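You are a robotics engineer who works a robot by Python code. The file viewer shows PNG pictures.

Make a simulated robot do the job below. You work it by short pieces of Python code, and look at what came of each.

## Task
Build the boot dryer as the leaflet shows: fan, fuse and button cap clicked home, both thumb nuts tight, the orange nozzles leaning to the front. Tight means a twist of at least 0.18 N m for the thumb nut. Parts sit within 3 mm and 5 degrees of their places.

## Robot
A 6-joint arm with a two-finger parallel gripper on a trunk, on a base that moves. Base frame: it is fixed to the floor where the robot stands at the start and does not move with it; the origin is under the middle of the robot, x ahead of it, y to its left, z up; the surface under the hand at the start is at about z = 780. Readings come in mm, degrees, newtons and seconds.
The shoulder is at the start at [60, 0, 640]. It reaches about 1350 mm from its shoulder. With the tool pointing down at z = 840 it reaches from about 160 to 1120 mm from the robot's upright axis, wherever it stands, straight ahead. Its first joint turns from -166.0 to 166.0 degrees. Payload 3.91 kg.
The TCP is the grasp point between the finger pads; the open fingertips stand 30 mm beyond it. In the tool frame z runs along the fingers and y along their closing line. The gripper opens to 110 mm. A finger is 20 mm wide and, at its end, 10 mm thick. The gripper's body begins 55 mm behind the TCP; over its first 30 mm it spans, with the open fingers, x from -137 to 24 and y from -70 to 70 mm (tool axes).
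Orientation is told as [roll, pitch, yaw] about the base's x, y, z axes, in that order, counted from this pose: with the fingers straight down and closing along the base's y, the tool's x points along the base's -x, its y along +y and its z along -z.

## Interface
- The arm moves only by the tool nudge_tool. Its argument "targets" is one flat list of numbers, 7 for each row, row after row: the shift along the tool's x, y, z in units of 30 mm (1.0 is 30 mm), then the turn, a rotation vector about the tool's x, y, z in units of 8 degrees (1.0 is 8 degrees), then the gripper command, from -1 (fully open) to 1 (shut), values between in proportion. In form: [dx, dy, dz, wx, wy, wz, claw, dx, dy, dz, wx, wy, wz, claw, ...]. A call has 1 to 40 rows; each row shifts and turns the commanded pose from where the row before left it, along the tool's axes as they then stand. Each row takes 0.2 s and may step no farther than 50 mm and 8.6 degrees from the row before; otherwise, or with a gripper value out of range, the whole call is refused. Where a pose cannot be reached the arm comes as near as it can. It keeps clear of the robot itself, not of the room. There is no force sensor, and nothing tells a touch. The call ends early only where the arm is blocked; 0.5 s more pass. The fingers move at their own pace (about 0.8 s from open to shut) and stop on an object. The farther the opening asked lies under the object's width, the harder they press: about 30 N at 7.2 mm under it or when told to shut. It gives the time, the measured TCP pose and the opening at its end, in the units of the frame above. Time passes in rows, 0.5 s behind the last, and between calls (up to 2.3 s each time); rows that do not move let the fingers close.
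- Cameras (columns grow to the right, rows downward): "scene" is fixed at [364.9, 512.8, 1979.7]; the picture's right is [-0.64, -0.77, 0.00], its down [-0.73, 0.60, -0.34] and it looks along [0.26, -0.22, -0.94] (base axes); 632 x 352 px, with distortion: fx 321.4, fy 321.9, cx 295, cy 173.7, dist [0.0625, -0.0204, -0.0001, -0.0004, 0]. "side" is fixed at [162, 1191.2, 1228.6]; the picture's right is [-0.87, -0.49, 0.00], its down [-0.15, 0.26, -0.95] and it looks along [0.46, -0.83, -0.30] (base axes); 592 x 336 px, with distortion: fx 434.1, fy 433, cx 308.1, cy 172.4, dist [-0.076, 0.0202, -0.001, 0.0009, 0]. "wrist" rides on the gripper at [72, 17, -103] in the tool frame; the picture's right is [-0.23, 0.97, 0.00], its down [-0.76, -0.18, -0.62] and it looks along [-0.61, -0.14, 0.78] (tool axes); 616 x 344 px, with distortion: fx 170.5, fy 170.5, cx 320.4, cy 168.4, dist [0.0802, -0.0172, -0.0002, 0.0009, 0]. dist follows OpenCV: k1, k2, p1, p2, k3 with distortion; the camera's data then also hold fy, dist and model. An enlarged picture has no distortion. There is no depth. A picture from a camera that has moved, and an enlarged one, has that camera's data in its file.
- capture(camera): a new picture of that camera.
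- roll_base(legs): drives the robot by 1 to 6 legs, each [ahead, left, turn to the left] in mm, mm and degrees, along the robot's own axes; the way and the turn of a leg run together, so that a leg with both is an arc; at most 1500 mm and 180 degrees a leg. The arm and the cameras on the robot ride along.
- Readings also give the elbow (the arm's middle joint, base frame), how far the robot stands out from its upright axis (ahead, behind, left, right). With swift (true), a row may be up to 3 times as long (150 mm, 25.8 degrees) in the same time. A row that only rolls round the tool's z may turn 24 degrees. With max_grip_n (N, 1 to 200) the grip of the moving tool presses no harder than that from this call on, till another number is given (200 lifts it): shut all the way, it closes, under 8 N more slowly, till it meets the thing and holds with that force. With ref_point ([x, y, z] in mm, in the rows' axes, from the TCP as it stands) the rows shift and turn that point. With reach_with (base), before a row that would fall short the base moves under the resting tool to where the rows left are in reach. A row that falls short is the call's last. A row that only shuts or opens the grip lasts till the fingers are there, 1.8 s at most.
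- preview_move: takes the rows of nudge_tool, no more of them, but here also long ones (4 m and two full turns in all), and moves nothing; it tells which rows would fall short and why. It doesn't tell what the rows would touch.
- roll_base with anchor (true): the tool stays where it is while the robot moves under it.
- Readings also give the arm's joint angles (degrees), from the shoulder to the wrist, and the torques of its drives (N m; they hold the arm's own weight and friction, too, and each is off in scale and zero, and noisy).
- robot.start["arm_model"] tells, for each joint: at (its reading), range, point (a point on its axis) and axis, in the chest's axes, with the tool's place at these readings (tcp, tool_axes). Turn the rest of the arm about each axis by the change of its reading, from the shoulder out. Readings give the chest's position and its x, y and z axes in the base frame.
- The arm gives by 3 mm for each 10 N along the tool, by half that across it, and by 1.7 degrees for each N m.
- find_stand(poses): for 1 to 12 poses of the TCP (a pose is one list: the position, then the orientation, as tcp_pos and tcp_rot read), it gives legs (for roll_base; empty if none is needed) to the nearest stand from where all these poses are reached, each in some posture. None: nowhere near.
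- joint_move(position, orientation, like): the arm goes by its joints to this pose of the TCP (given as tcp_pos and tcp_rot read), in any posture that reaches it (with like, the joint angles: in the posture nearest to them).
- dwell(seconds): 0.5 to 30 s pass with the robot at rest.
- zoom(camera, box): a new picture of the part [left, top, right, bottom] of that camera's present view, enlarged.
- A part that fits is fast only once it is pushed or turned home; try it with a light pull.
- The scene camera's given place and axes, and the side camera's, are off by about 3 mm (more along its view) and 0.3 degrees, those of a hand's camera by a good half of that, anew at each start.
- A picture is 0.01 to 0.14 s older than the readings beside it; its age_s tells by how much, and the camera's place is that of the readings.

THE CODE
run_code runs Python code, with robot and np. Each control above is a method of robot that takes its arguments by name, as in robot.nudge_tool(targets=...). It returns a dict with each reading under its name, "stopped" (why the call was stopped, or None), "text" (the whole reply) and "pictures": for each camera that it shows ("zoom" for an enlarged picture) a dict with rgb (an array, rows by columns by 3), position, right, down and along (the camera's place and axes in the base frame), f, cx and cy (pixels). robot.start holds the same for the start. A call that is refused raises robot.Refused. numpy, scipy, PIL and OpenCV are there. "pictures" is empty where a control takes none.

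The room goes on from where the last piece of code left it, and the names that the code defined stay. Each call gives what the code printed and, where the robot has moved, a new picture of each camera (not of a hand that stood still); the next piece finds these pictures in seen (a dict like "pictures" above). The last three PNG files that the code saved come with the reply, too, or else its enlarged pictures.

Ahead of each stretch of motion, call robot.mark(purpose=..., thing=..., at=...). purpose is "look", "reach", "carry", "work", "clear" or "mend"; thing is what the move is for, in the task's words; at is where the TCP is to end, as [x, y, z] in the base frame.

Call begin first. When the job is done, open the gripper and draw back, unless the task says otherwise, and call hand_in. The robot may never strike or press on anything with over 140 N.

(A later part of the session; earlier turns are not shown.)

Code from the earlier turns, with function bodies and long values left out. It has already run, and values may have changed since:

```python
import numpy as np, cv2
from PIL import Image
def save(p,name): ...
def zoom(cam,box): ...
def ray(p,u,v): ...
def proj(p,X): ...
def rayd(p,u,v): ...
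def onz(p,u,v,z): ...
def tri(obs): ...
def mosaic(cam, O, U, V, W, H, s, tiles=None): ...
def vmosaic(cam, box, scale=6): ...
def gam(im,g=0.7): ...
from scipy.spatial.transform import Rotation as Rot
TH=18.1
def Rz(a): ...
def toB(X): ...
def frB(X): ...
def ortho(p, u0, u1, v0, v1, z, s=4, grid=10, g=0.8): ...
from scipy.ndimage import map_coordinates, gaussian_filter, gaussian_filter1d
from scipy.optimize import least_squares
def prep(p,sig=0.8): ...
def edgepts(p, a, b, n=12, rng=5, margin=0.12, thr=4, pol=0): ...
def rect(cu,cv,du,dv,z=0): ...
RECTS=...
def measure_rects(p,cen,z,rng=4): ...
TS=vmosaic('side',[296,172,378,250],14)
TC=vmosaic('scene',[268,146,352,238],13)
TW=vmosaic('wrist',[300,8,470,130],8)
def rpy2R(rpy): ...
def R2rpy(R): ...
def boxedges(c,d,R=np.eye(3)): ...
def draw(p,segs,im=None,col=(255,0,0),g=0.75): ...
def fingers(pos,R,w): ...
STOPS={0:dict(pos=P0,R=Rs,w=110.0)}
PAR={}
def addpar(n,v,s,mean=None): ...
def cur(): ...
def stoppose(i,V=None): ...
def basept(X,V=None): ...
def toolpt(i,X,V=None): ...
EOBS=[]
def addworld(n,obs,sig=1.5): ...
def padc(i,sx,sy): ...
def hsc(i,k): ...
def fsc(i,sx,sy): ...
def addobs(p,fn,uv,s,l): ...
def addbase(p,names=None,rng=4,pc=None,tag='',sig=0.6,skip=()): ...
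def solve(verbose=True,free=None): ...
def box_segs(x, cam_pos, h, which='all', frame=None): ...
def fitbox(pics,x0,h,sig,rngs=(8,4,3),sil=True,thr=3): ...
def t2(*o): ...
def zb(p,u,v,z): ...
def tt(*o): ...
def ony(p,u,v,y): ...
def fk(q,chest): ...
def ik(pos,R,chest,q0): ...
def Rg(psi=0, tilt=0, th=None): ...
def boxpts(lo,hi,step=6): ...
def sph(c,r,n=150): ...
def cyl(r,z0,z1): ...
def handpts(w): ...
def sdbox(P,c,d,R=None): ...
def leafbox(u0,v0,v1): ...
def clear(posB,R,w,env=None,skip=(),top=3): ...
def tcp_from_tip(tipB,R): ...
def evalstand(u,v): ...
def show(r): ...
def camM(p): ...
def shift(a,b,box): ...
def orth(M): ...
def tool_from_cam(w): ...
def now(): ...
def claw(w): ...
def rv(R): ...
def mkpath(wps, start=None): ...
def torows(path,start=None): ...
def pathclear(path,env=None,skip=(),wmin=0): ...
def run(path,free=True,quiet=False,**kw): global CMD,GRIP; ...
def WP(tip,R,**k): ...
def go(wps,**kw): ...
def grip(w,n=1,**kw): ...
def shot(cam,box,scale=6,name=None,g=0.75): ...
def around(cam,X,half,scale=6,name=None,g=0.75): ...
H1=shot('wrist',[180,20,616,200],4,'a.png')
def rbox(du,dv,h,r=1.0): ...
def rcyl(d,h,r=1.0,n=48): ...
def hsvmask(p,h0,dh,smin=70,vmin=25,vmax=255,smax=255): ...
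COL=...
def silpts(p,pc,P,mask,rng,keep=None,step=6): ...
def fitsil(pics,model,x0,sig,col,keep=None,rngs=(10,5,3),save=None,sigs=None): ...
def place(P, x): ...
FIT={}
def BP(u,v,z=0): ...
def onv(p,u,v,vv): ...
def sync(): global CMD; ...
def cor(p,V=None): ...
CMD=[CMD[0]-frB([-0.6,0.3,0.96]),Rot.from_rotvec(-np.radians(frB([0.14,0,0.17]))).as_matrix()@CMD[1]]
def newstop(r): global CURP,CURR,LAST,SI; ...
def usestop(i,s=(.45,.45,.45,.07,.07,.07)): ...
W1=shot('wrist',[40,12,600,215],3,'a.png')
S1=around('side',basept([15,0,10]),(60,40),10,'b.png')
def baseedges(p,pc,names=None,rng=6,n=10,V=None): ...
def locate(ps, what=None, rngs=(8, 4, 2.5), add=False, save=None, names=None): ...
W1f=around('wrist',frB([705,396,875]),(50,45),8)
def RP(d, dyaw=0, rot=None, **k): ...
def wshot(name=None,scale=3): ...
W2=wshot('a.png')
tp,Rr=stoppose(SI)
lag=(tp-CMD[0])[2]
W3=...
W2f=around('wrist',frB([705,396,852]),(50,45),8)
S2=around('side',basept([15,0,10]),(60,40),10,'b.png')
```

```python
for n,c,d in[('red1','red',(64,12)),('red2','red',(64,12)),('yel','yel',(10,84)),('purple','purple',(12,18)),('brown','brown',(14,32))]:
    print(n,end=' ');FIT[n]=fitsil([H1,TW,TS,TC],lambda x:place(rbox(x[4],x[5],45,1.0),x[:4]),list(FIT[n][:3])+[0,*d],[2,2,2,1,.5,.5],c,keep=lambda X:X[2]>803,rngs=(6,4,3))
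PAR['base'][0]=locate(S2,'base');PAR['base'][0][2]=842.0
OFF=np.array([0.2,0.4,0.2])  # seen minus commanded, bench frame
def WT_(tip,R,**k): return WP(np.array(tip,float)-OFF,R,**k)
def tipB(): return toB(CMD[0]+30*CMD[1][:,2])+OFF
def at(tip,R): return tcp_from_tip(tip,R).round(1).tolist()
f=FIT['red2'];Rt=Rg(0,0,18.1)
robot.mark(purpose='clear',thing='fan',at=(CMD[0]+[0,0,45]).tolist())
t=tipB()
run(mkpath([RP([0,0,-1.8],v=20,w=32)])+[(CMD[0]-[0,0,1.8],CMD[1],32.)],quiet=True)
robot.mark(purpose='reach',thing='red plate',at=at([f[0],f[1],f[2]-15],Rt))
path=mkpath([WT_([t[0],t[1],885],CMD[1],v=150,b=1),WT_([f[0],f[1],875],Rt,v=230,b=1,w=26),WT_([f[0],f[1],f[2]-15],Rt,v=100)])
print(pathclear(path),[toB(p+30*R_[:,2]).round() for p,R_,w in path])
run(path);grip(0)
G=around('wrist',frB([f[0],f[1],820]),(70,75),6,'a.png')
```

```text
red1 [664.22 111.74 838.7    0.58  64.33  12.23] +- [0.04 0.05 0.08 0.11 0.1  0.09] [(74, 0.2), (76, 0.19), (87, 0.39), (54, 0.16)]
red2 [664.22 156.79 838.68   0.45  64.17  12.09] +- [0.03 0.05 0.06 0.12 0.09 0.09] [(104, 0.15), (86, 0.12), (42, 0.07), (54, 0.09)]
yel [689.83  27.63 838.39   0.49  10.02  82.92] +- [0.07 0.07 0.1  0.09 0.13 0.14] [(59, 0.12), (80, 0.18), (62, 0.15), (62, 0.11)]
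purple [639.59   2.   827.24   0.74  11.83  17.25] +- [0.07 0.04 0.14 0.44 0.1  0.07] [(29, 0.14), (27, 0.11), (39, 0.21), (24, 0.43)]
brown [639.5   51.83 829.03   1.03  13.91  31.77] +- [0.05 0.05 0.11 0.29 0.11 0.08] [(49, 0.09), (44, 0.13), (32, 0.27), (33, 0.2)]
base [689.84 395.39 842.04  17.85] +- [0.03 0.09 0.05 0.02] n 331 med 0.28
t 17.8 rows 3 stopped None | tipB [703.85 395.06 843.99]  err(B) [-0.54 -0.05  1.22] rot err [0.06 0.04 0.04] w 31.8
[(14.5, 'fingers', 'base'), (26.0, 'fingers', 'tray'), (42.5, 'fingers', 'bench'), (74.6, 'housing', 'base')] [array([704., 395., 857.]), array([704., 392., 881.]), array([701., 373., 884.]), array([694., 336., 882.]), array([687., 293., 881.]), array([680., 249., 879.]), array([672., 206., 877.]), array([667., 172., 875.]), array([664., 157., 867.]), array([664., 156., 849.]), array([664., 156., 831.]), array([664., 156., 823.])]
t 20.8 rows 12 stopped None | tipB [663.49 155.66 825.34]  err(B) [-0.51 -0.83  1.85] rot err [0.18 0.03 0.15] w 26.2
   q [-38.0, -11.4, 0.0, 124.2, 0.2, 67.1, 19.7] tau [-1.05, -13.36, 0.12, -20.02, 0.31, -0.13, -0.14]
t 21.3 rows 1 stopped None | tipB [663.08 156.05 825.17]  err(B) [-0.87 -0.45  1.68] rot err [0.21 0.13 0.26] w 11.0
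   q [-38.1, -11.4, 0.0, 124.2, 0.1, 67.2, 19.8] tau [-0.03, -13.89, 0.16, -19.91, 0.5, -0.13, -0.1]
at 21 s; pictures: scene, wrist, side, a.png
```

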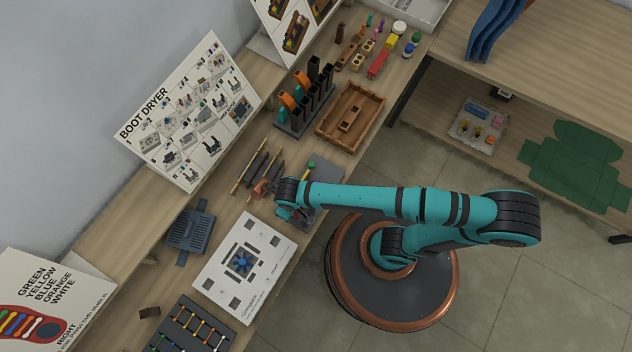

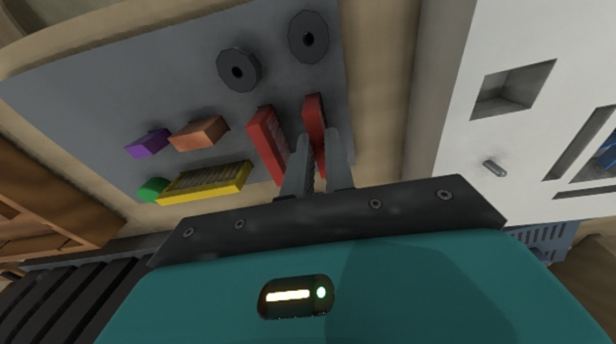

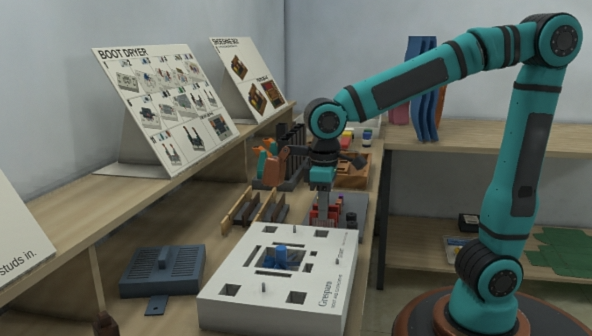

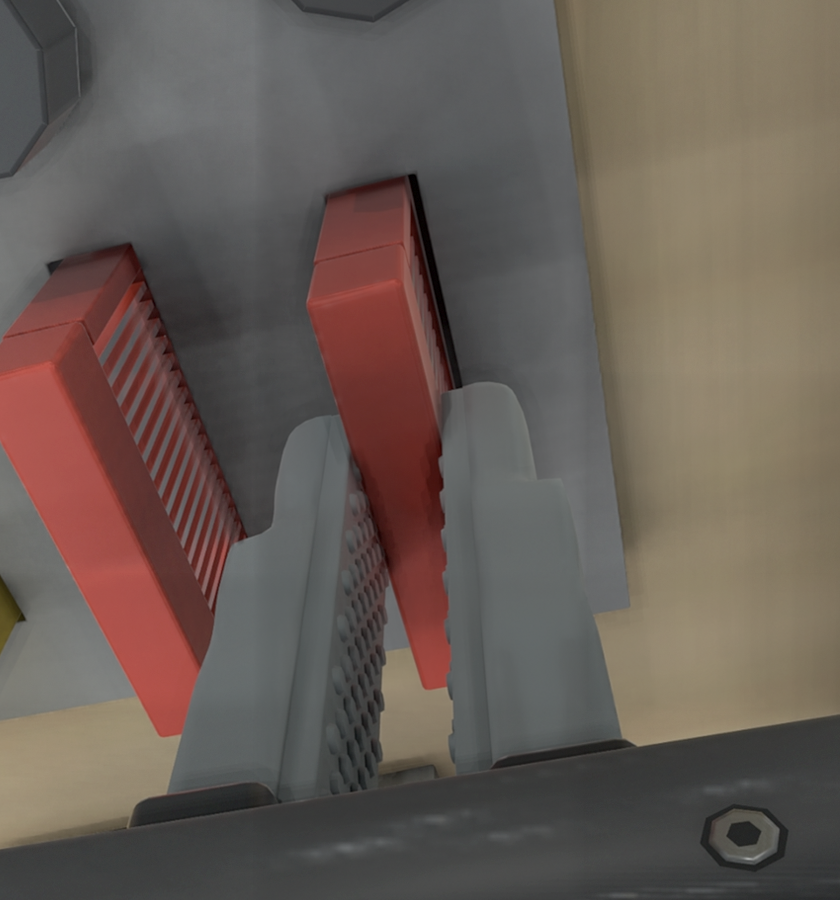

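```python
Wg=wshot();locate(Wg)
Rb=Rg(0,0,PAR['base'][0][3])
b=BP(15,56);t=tipB()
robot.mark(purpose='carry',thing='red plate',at=at([b[0],b[1],852],Rb))
path=mkpath([WT_([t[0],t[1],912],CMD[1],v=120,b=1),WT_([b[0],b[1],920],Rb,v=230,b=1),WT_([b[0],b[1],890],Rb,v=90)])
print([toB(p+30*R_[:,2]).round() for p,R_,w in path])
run(path)
W1=wshot();locate(W1)
W1f=around('wrist',frB([b[0]-10,b[1],865]),(55,85),6,'a.png')
S1=around('side',frB([b[0],b[1],865]),(40,35),14,'b.png')
```

```text
stop11 [ 0.3  -0.33  0.59 -0.04  0.02  0.02] +- [0.12 0.17 0.32 0.07 0.06 0.04] n 135 med 0.19
  seen tip [663.25 155.62 825.76]  minus cmd [-0.77 -0.77  2.28] [0.18 0.16 0.28]
[array([664., 156., 829.]), array([664., 156., 846.]), array([664., 156., 869.]), array([664., 156., 891.]), array([665., 167., 908.]), array([669., 195., 913.]), array([675., 236., 914.]), array([681., 279., 915.]), array([687., 322., 916.]), array([693., 365., 917.]), array([699., 407., 919.]), array([703., 438., 919.]), array([705., 450., 914.]), array([705., 451., 898.]), array([705., 451., 890.])]
t 24.8 rows 15 stopped None | tipB [704.01 450.79 891.13]  err(B) [-0.83 -0.13  1.33] rot err [0.01 0.1  0.02] w 11.0
   q [-62.2, 5.7, 0.0, 99.4, 0.0, 74.9, 44.4] tau [-0.79, -32.33, 0.95, -21.34, 0.39, -0.13, -0.2]
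stop12 [-0.34  0.54  0.04  0.04 -0.06  0.02] +- [0.07 0.07 0.07 0.03 0.04 0.02] n 396 med 0.17
  seen tip [703.89 451.42 891.17]  minus cmd [-1.    0.5   1.37] [0.02 0.04 0.03]
at 25 s; pictures: scene, wrist, side, a.png, b.png
```

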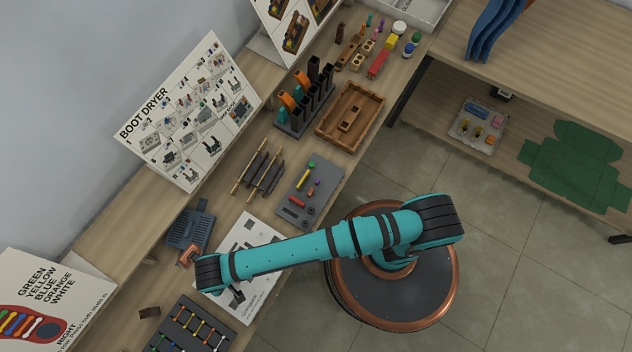

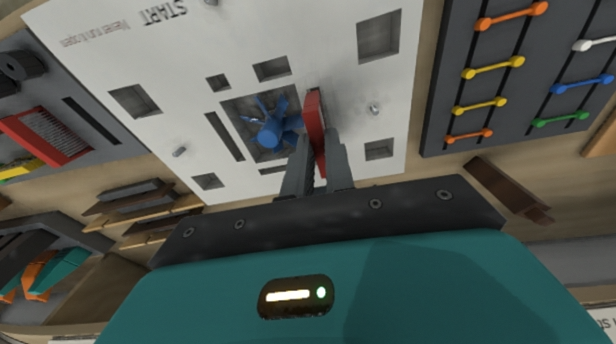

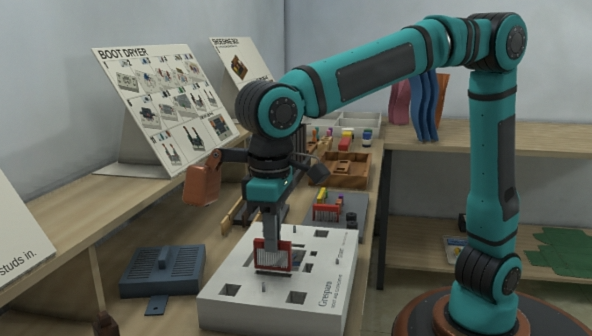

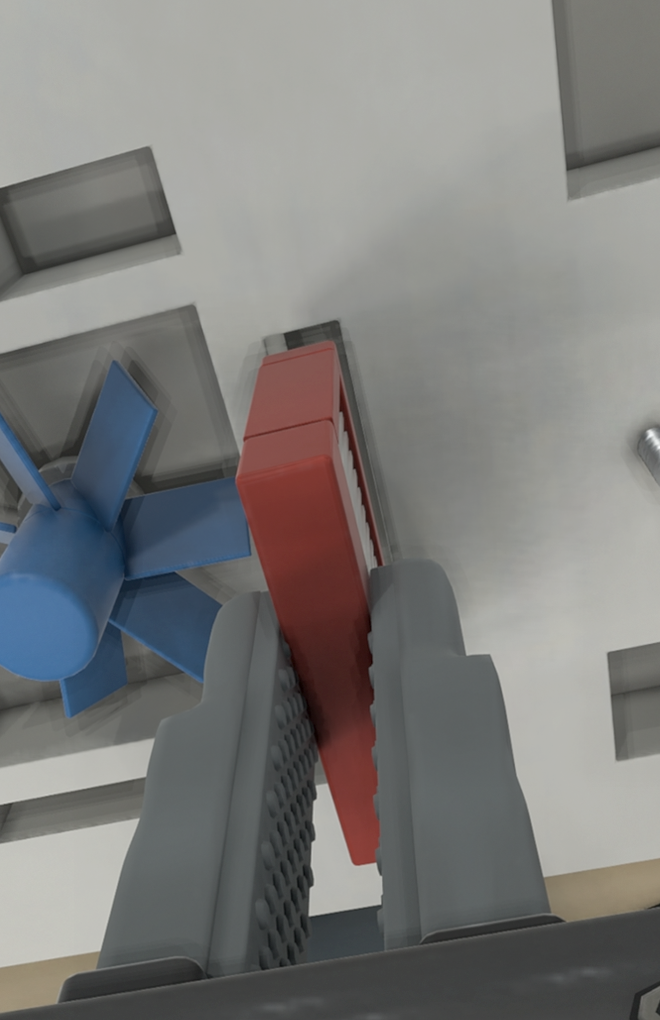

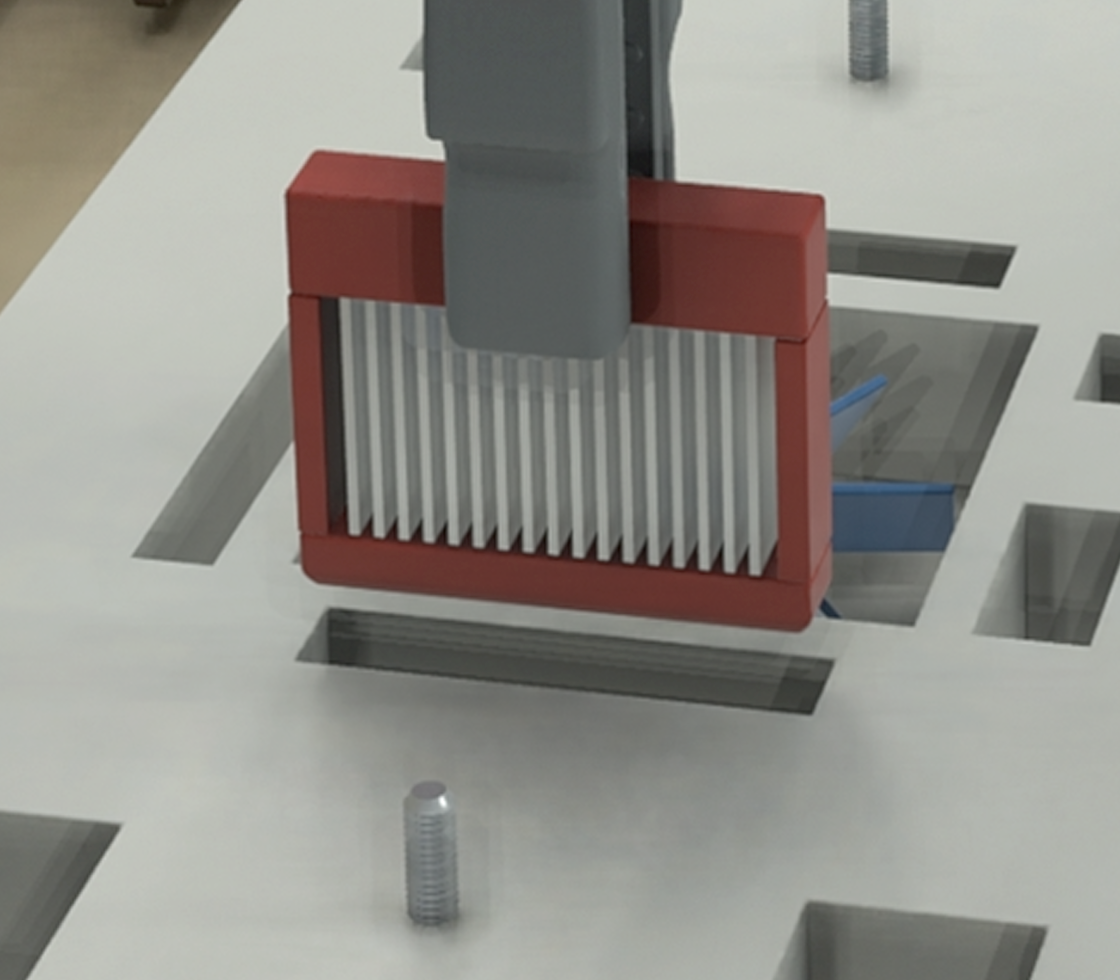

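```python
def cbox(du,dv,h,ch=1.5,cz=2.5,r=1.0):
    # origin at the bottom centre
    top=rbox(du,dv,h-cz+r,r)+[0,0,h]
    return np.vstack([top[top[:,2]>cz+2],rbox(du,dv,4,r)[rbox(du,dv,4,r)[:,2]<=-3]+[0,0,cz+3.3],rect(0,0,du-2*ch-0.5,dv-2*ch-0.5,0)])
def fitheld(pics,d,h,col,x0,save='c.png',sh=2.,**k):
    x=fitsil(pics,lambda x:place(cbox(d[0],d[1],x[6]),x[:6]),list(x0)+[PAR['base'][0][3]-TH,0,0,h],[2,2,3,1,1,1,sh],col,save=save,**k)
    return x
def corr(x,tgt):
    d=np.array(tgt[:2])-x[:2];dy=PAR['base'][0][3]-TH-x[3]
    with np.printoptions(precision=2): print('shift',d,'gap',round(x[2]-PAR['base'][0][2],2),'dyaw',round(dy,2),'tilts',x[4:6])
    return d,dy
locate(S1,'base')
x=fitheld([W1f,S1],(64,12),54,'red',[704,451.3,850],rngs=(14,8,4,3));d,dy=corr(x,b)
# slot depth from the earlier wrist picture
print('floor', [onv(W2,1029,393,BP(47.5,62.5)[1]),BP(47.5,62.5)], onv(W2,1011,402,BP(47.5,49.5)[1]))
Image.fromarray(draw(cor(W2),[s for k,r_ in RECTS.items() if k!='top' for s in [(basept(a),basept(b_)) for a,b_ in boxedges([r_[0],r_[1],-15],[r_[2],r_[3],30])]])).save('a.png')
```

```text
base [689.85 395.3  842.02  17.82] +- [0.03 0.09 0.05 0.02] n 157 med 0.4
[705.78 450.16 851.3   -0.4   -1.21  -1.21  53.17] +- [0.17 0.29 0.31 0.4  0.5  0.25 0.44] [(92, 0.14), (175, 0.26)]
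shift [-0.69  1.16] gap 9.3 dyaw 0.15 tilts [-1.21 -1.21]
floor [array([739.1, 457.7, 813.9]), array([737.6, 457.7, 842. ])] [722.9 444.7 841.4]
at 25 s; pictures: c.png, a.png
```

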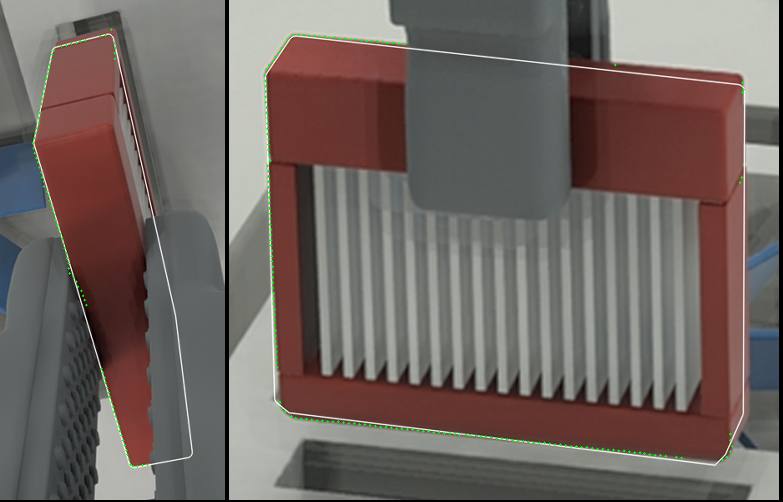

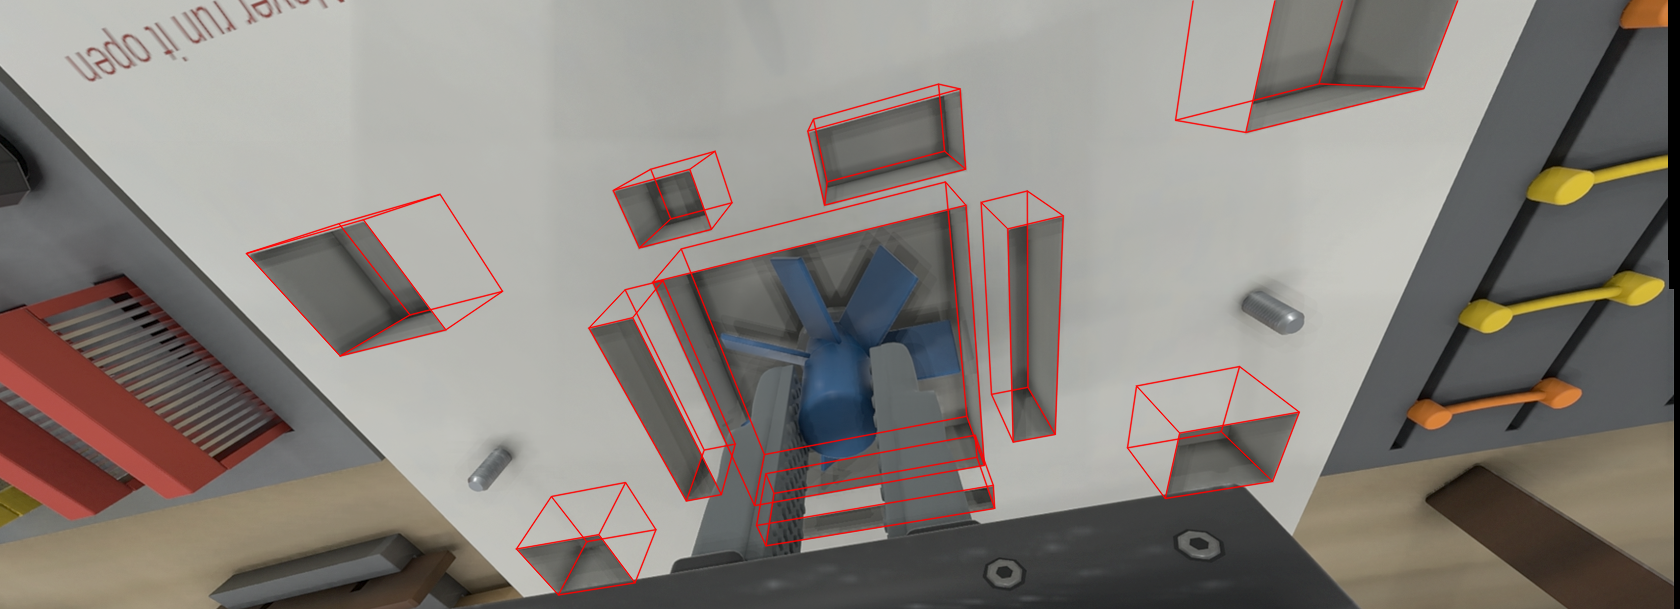

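```python
def fitheld(pics,d,h,col,x0,save='c.png',sh=2.,st_=0.4,**k):
    x=fitsil(pics,lambda x:place(cbox(d[0],d[1],x[6]),x[:6]),list(x0)+[PAR['base'][0][3]-TH,0,0,h],[2,1,3,.5,st_,st_,sh],col,save=save,**k)
    return x
x=fitheld([W1f,S1],(64,12),55.5,'red',[704.8,451.4,848.6],rngs=(10,8,6,4,3));d,dy=corr(x,b)
Image.fromarray(np.hstack([np.pad(hsvmask(p,*COL['red'])*np.uint8(255),((0,1020-p['rgb'].shape[0]),(0,0))) for p in (W1f,S1)])).resize((890,510)).save('a.png')
```

```text
[705.31 450.68 851.64  -0.24  -0.6   -0.37  52.71] +- [0.19 0.16 0.27 0.23 0.14 0.29 0.36] [(93, 0.08), (193, 0.19)]
shift [-0.22  0.64] gap 9.64 dyaw -0.01 tilts [-0.6  -0.37]
at 25 s; pictures: c.png, a.png
```

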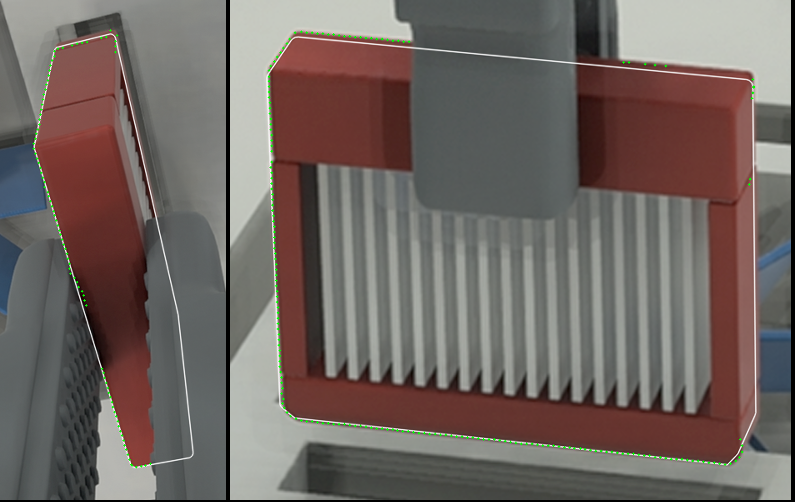

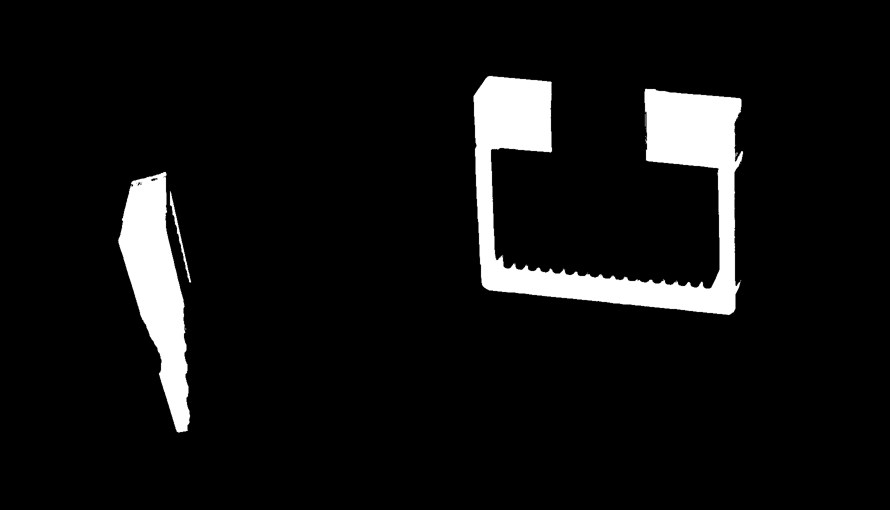

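```python
COL['red']=(0,10,75);COL['purple']=(137,20,50);COL['yel']=(25,7,120);COL['brown']=(10,7,75);COL['green']=(66,20,80)
x=fitheld([W1f,S1],(64,12),54,'red',[705,451.2,850.6],rngs=(10,8,6,4,3));d,dy=corr(x,b)
```

```text
[704.51 450.96 851.56  -0.28  -0.45   0.12  53.62] +- [0.11 0.19 0.2  0.31 0.13 0.17 0.28] [(117, 0.07), (285, 0.1)]
shift [0.58 0.36] gap 9.56 dyaw 0.03 tilts [-0.45  0.12]
at 25 s; pictures: c.png
```

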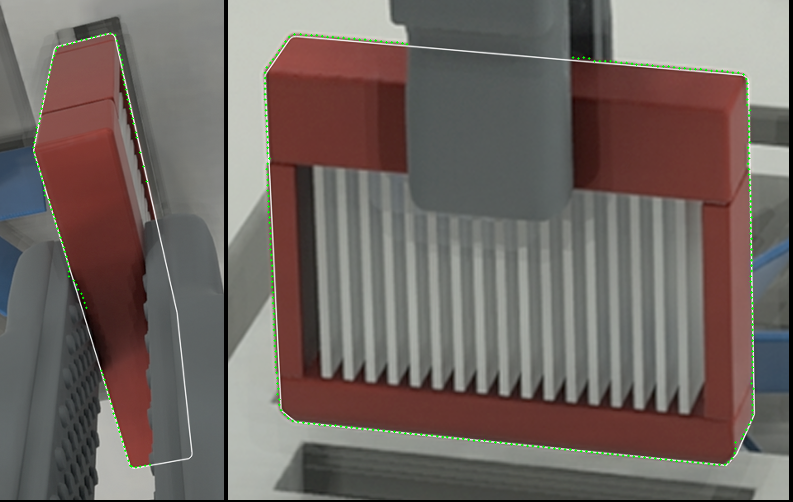

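```python
robot.mark(purpose='carry',thing='red plate',at=(CMD[0]+frB([.6,.25,-38])).round(1).tolist())
go([RP([0.58,0.25,-6],v=35,b=1),RP([0.58,0.25,-39.5],v=40)])
W2=wshot('a.png');locate(W2)
S2=around('side',basept([15,0,10]),(60,40),10,'b.png');locate(S2,'base')
```

```text
t 26.6 rows 8 stopped None | tipB [704.97 451.64 852.11]  err(B) [-0.44  0.44  1.81] rot err [0.06 0.11 0.01] w 11.0
   q [-62.1, 6.5, 0.0, 102.5, 0.0, 70.9, 44.3] tau [0.22, -31.81, 0.09, -19.83, 0.28, -0.09, -0.17]
stop13 [-0.14 -0.1   0.33 -0.02 -0.03  0.03] +- [0.05 0.04 0.05 0.02 0.03 0.02] n 382 med 0.17
  seen tip [704.81 451.57 852.44]  minus cmd [-0.65  0.4   2.14] [0.03 0.08 0.04]
base [689.85 395.33 842.01  17.84] +- [0.03 0.09 0.05 0.02] n 267 med 0.21
at 27 s; pictures: scene, wrist, side, a.png, b.png
```

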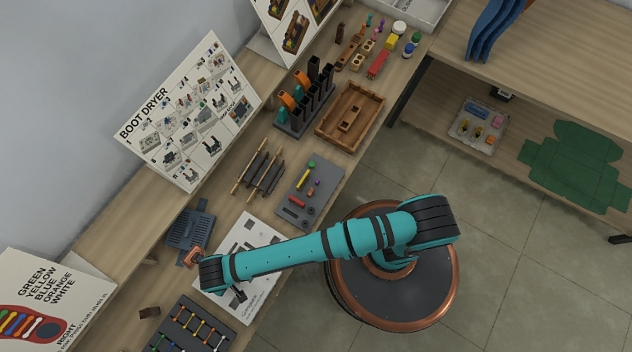

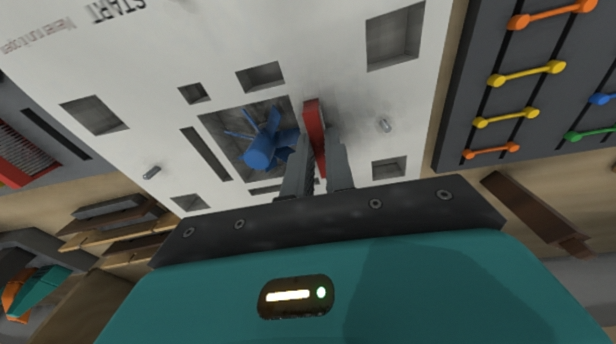

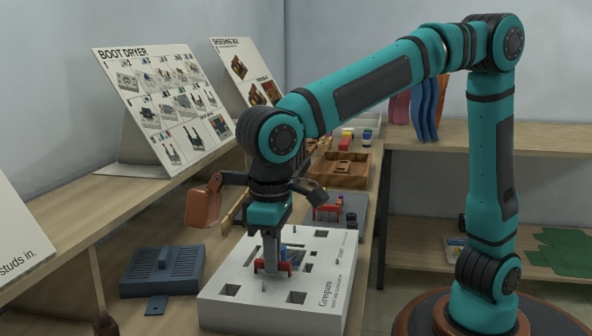

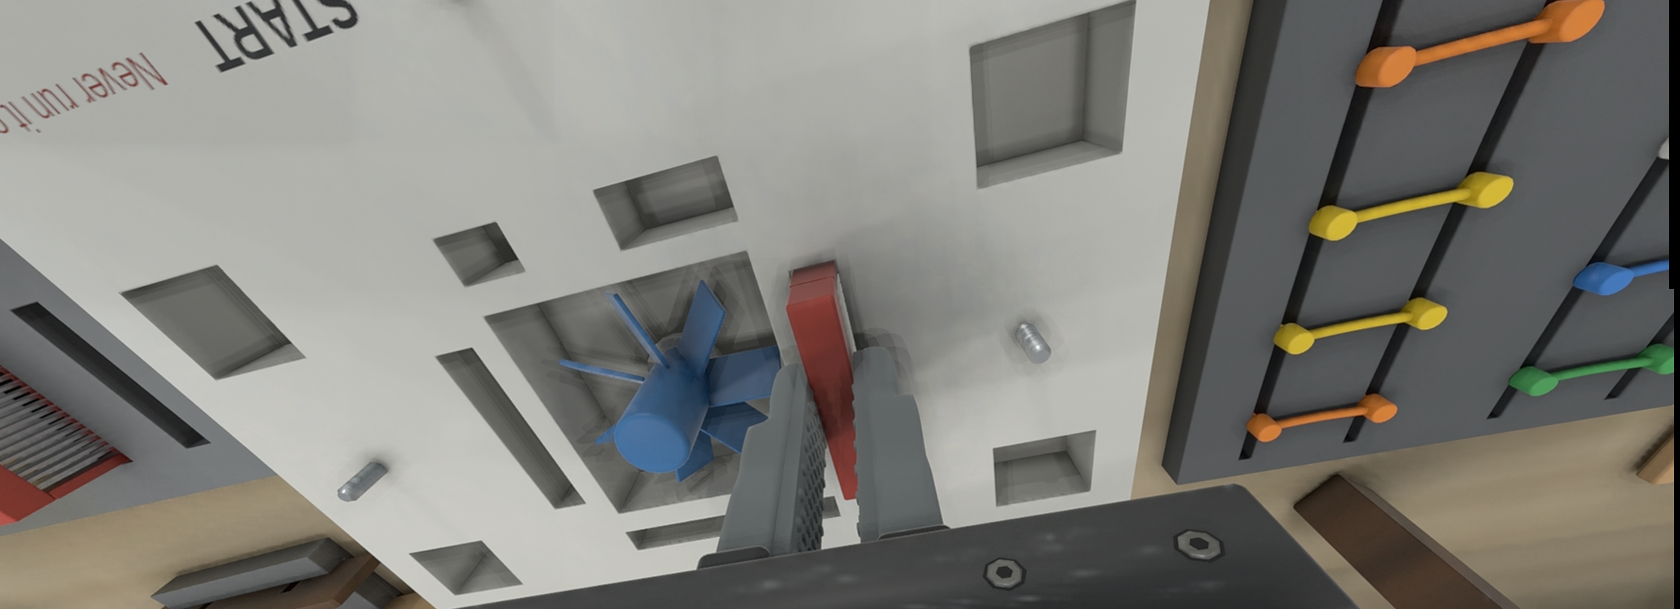

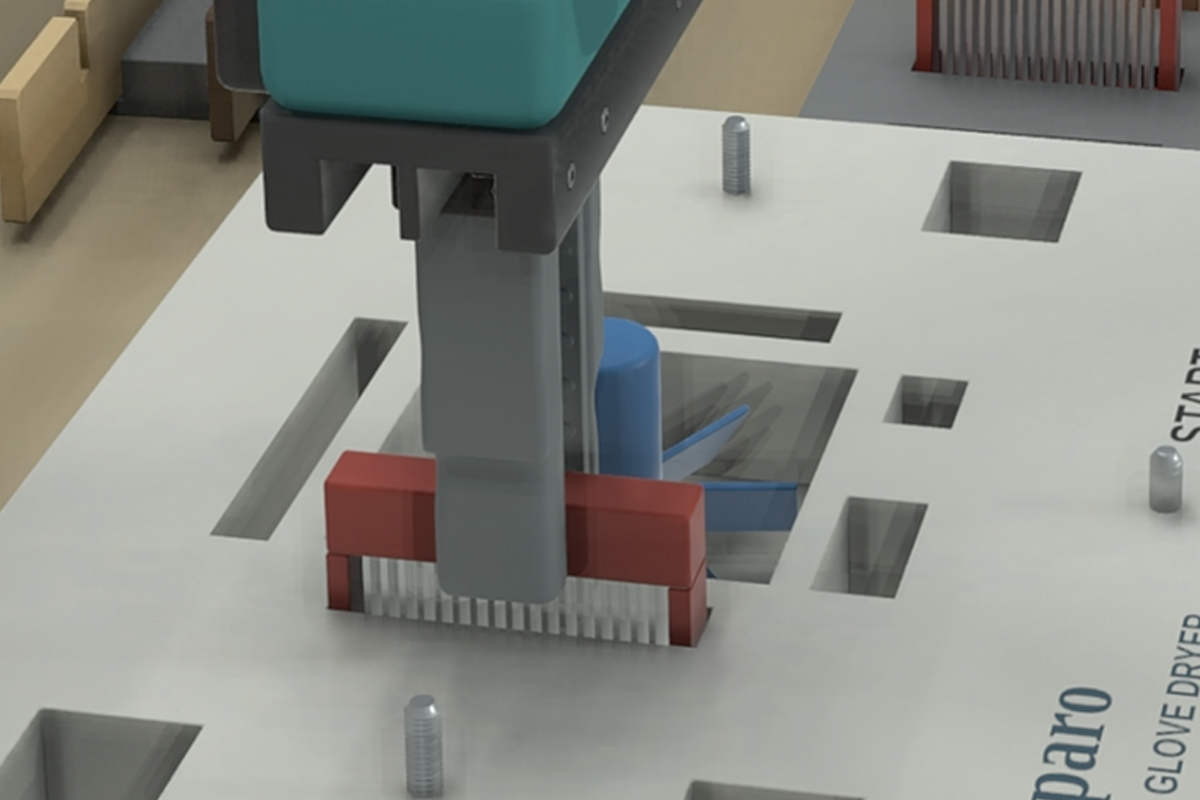

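```python
OFFB=np.array([-0.8,0.45,1.4]);OFFT=np.array([-0.7,-0.4,1.9])
def WO(tip,R,off,**k): return WP(np.array(tip,float)-off,R,**k)
def cmdtip(): return toB(CMD[0]+30*CMD[1][:,2])
def release(thing,w,up=0):
    robot.mark(purpose='clear',thing=thing,at=CMD[0].round(1).tolist())
    return run([(CMD[0]+[0,0,up],CMD[1],w)]+([(CMD[0]+[0,0,up],CMD[1],w)] if up else []),quiet=True)
def fetch(thing,tip,R,w,zt,off=None,close=True,om=40):
    off=OFFT if off is None else off;t=cmdtip()
    robot.mark(purpose='reach',thing=thing,at=at(tip,R))
    path=mkpath([WP([t[0],t[1],zt],CMD[1],v=150,b=1),WO([tip[0],tip[1],max(zt-10,tip[2]+45)],R,off,v=230,b=1,w=w,om=om),WO(tip,R,off,v=100)])
    run(path,quiet=True)
    if close: grip(0,quiet=True)
def carry(thing,tip,R,zt,off=None,end=None,om=40):
    off=OFFB if off is None else off;t=cmdtip()
    robot.mark(purpose='carry',thing=thing,at=at(tip if end is None else [tip[0],tip[1],end],R))
    run(mkpath([WP([t[0],t[1],zt-6],CMD[1],v=120,b=1),WO([tip[0],tip[1],zt],R,off,v=230,b=1,om=om),WO(tip,R,off,v=90)]))
release('red plate',26)
f=FIT['red1']
fetch('red plate',[f[0],f[1],f[2]-14],Rg(0,0,18.1),26,892)
b=BP(15,-56)
carry('red plate',[b[0],b[1],888],Rb,918,end=852)
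W1=wshot();locate(W1)
W1f=around('wrist',frB([b[0]-10,b[1],865]),(55,85),6,'a.png')
S1=around('side',frB([b[0],b[1],865]),(40,35),14,'b.png');locate(S1,'base')
x=fitheld([W1f,S1],(64,12),53.8,'red',[b[0],b[1],848],rngs=(12,8,6,4,3),sh=.3);d,dy=corr(x,b)
```

```text
t 27.1 rows 1 stopped None | tipB [705.33 452.   851.57]  err(B) [-0.06  0.8   1.27] rot err [0.05 0.14 0.01] w 25.9
t 30.4 rows 14 stopped None | tipB [664.01 111.94 824.32]  err(B) [-0.8  -0.22  1.51] rot err [ 0.02  0.2  -0.25] w 25.9
t 30.9 rows 1 stopped None | tipB [664.1  111.66 824.45]  err(B) [-0.71 -0.5   1.65] rot err [ 0.03  0.21 -0.24] w 10.8
t 34.0 rows 13 stopped None | tipB [704.35 339.42 887.94]  err(B) [-0.92  0.59  1.34] rot err [-0.08  0.23  0.03] w 10.8
   q [-54.1, -1.0, 0.0, 107.3, 0.1, 73.8, 36.3] tau [-0.16, -25.41, 0.15, -20.17, 0.37, -0.12, -0.09]
stop17 [ 0.3  -0.02  0.15  0.05  0.01 -0.  ] +- [0.07 0.07 0.06 0.03 0.04 0.02] n 327 med 0.19
  seen tip [704.63 339.34 888.09]  minus cmd [-0.76  0.46  1.49] [-0.03  0.23  0.03]
base [689.85 395.54 842.04  17.81] +- [0.03 0.1  0.05 0.02] n 179 med 0.44
[705.39 339.17 848.39  -0.16  -0.05   0.09  53.88] +- [0.11 0.09 0.19 0.14 0.13 0.21 0.22] [(116, 0.07), (252, 0.06)]
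shift [-0.79  0.15] gap 6.39 dyaw -0.09 tilts [-0.05  0.09]
at 34 s; pictures: scene, wrist, side, a.png, b.png, c.png
```

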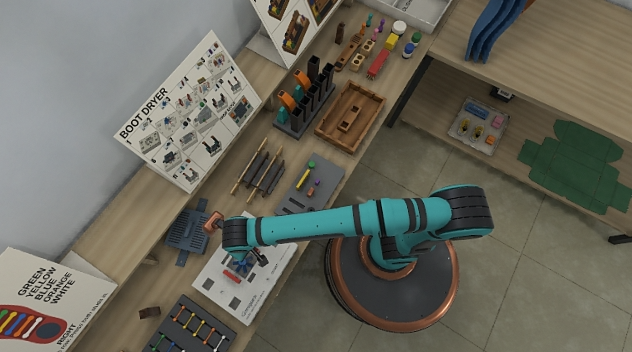

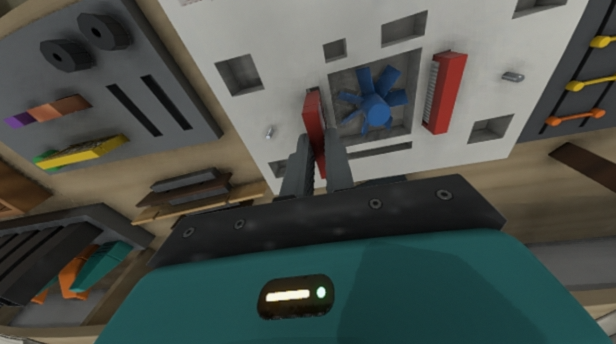

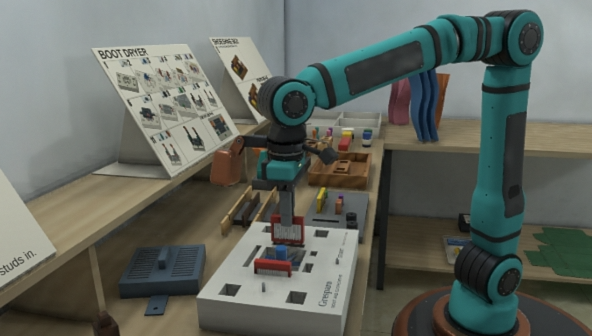

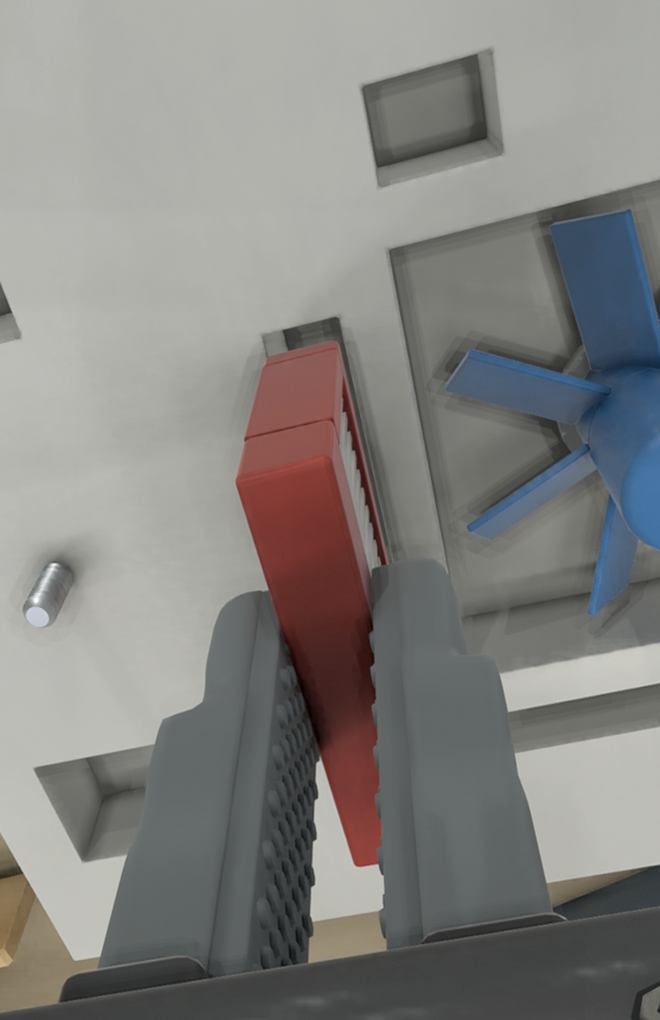

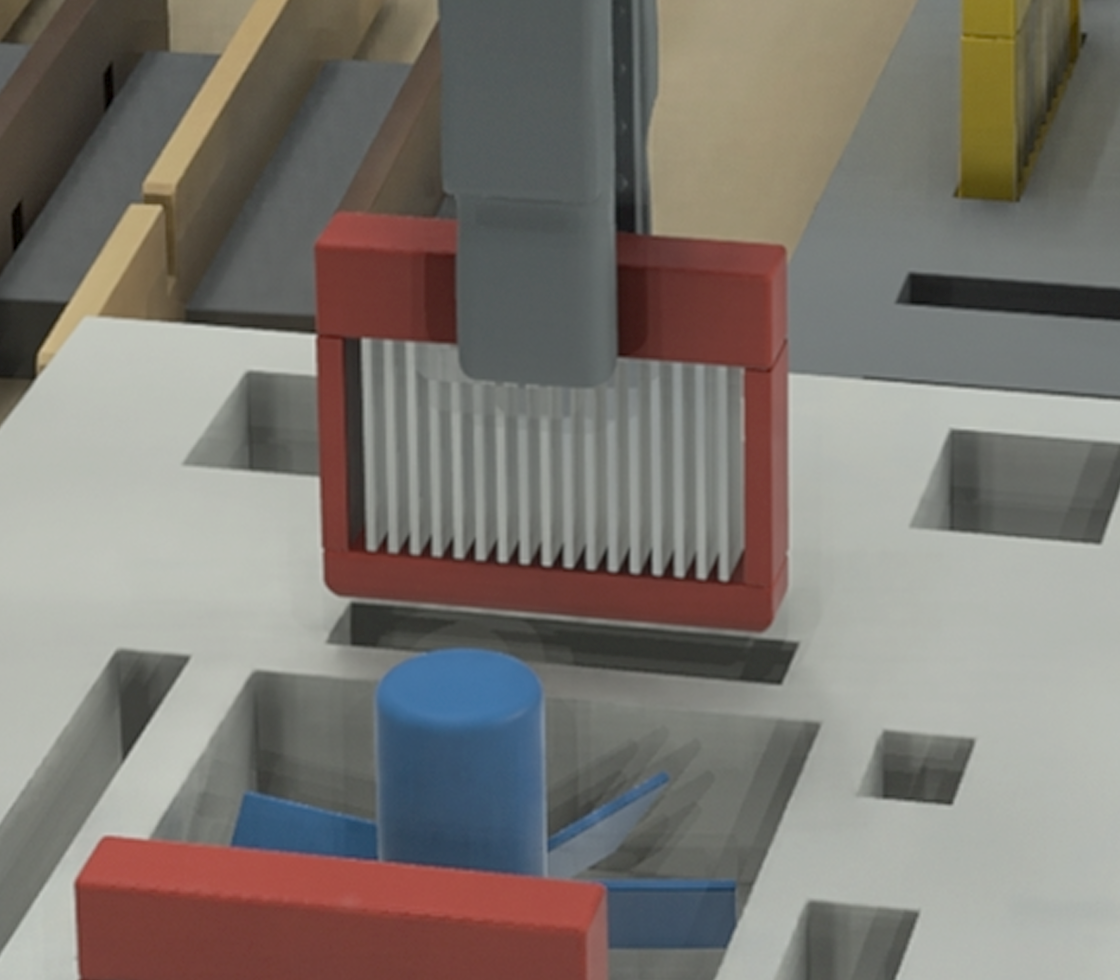

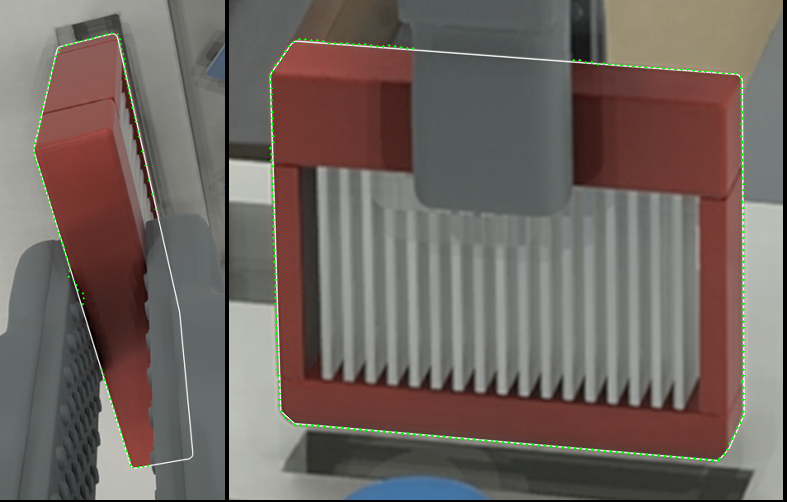

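```python
def insert(d,depth,dyaw=0,v=40,rot=None):
    go([RP([d[0],d[1],-min(5,depth/2)],dyaw,rot,v=30,b=1),RP([d[0],d[1],-depth],dyaw,rot,v=v)])
def look():
    global W2,S2
    W2=wshot('a.png');locate(W2)
    S2=around('side',basept([10,0,10]),(60,40),10,'b.png');return locate(S2,'base')
insert(d,37.4)
look()
for v_ in(56,-56):
    fitsil([S2,W2],lambda x:place(rbox(64,12,30,1.0),[x[0],x[1],x[2],-0.25]),[*BP(15,v_)[:2],866],[.5,.5,3],'red',keep=lambda X:X[2]>848)
```

```text
t 35.8 rows 8 stopped None | tipB [704.55 338.96 851.56]  err(B) [ 0.06 -0.06  2.36] rot err [-0.01  0.21 -0.01] w 10.8
   q [-54.1, -0.2, 0.0, 110.3, 0.1, 69.9, 36.3] tau [-0.11, -24.15, 0.64, -18.28, 0.17, -0.26, -0.17]
stop18 [-0.33  0.19  0.41 -0.    0.03  0.04] +- [0.05 0.05 0.04 0.02 0.04 0.02] n 296 med 0.2
  seen tip [704.27 339.24 851.97]  minus cmd [-0.32  0.22  2.77] [-0.01  0.24  0.03]
base [689.86 395.38 842.03  17.83] +- [0.03 0.09 0.05 0.02] n 277 med 0.29
[705.45 451.24 866.17] +- [0.05 0.06 0.07] [(97, 0.08), (70, 0.01)]
[704.96 339.18 866.22] +- [0.11 0.05 0.14] [(67, 0.06), (39, 0.12)]
at 36 s; pictures: scene, wrist, side, a.png, b.png
```

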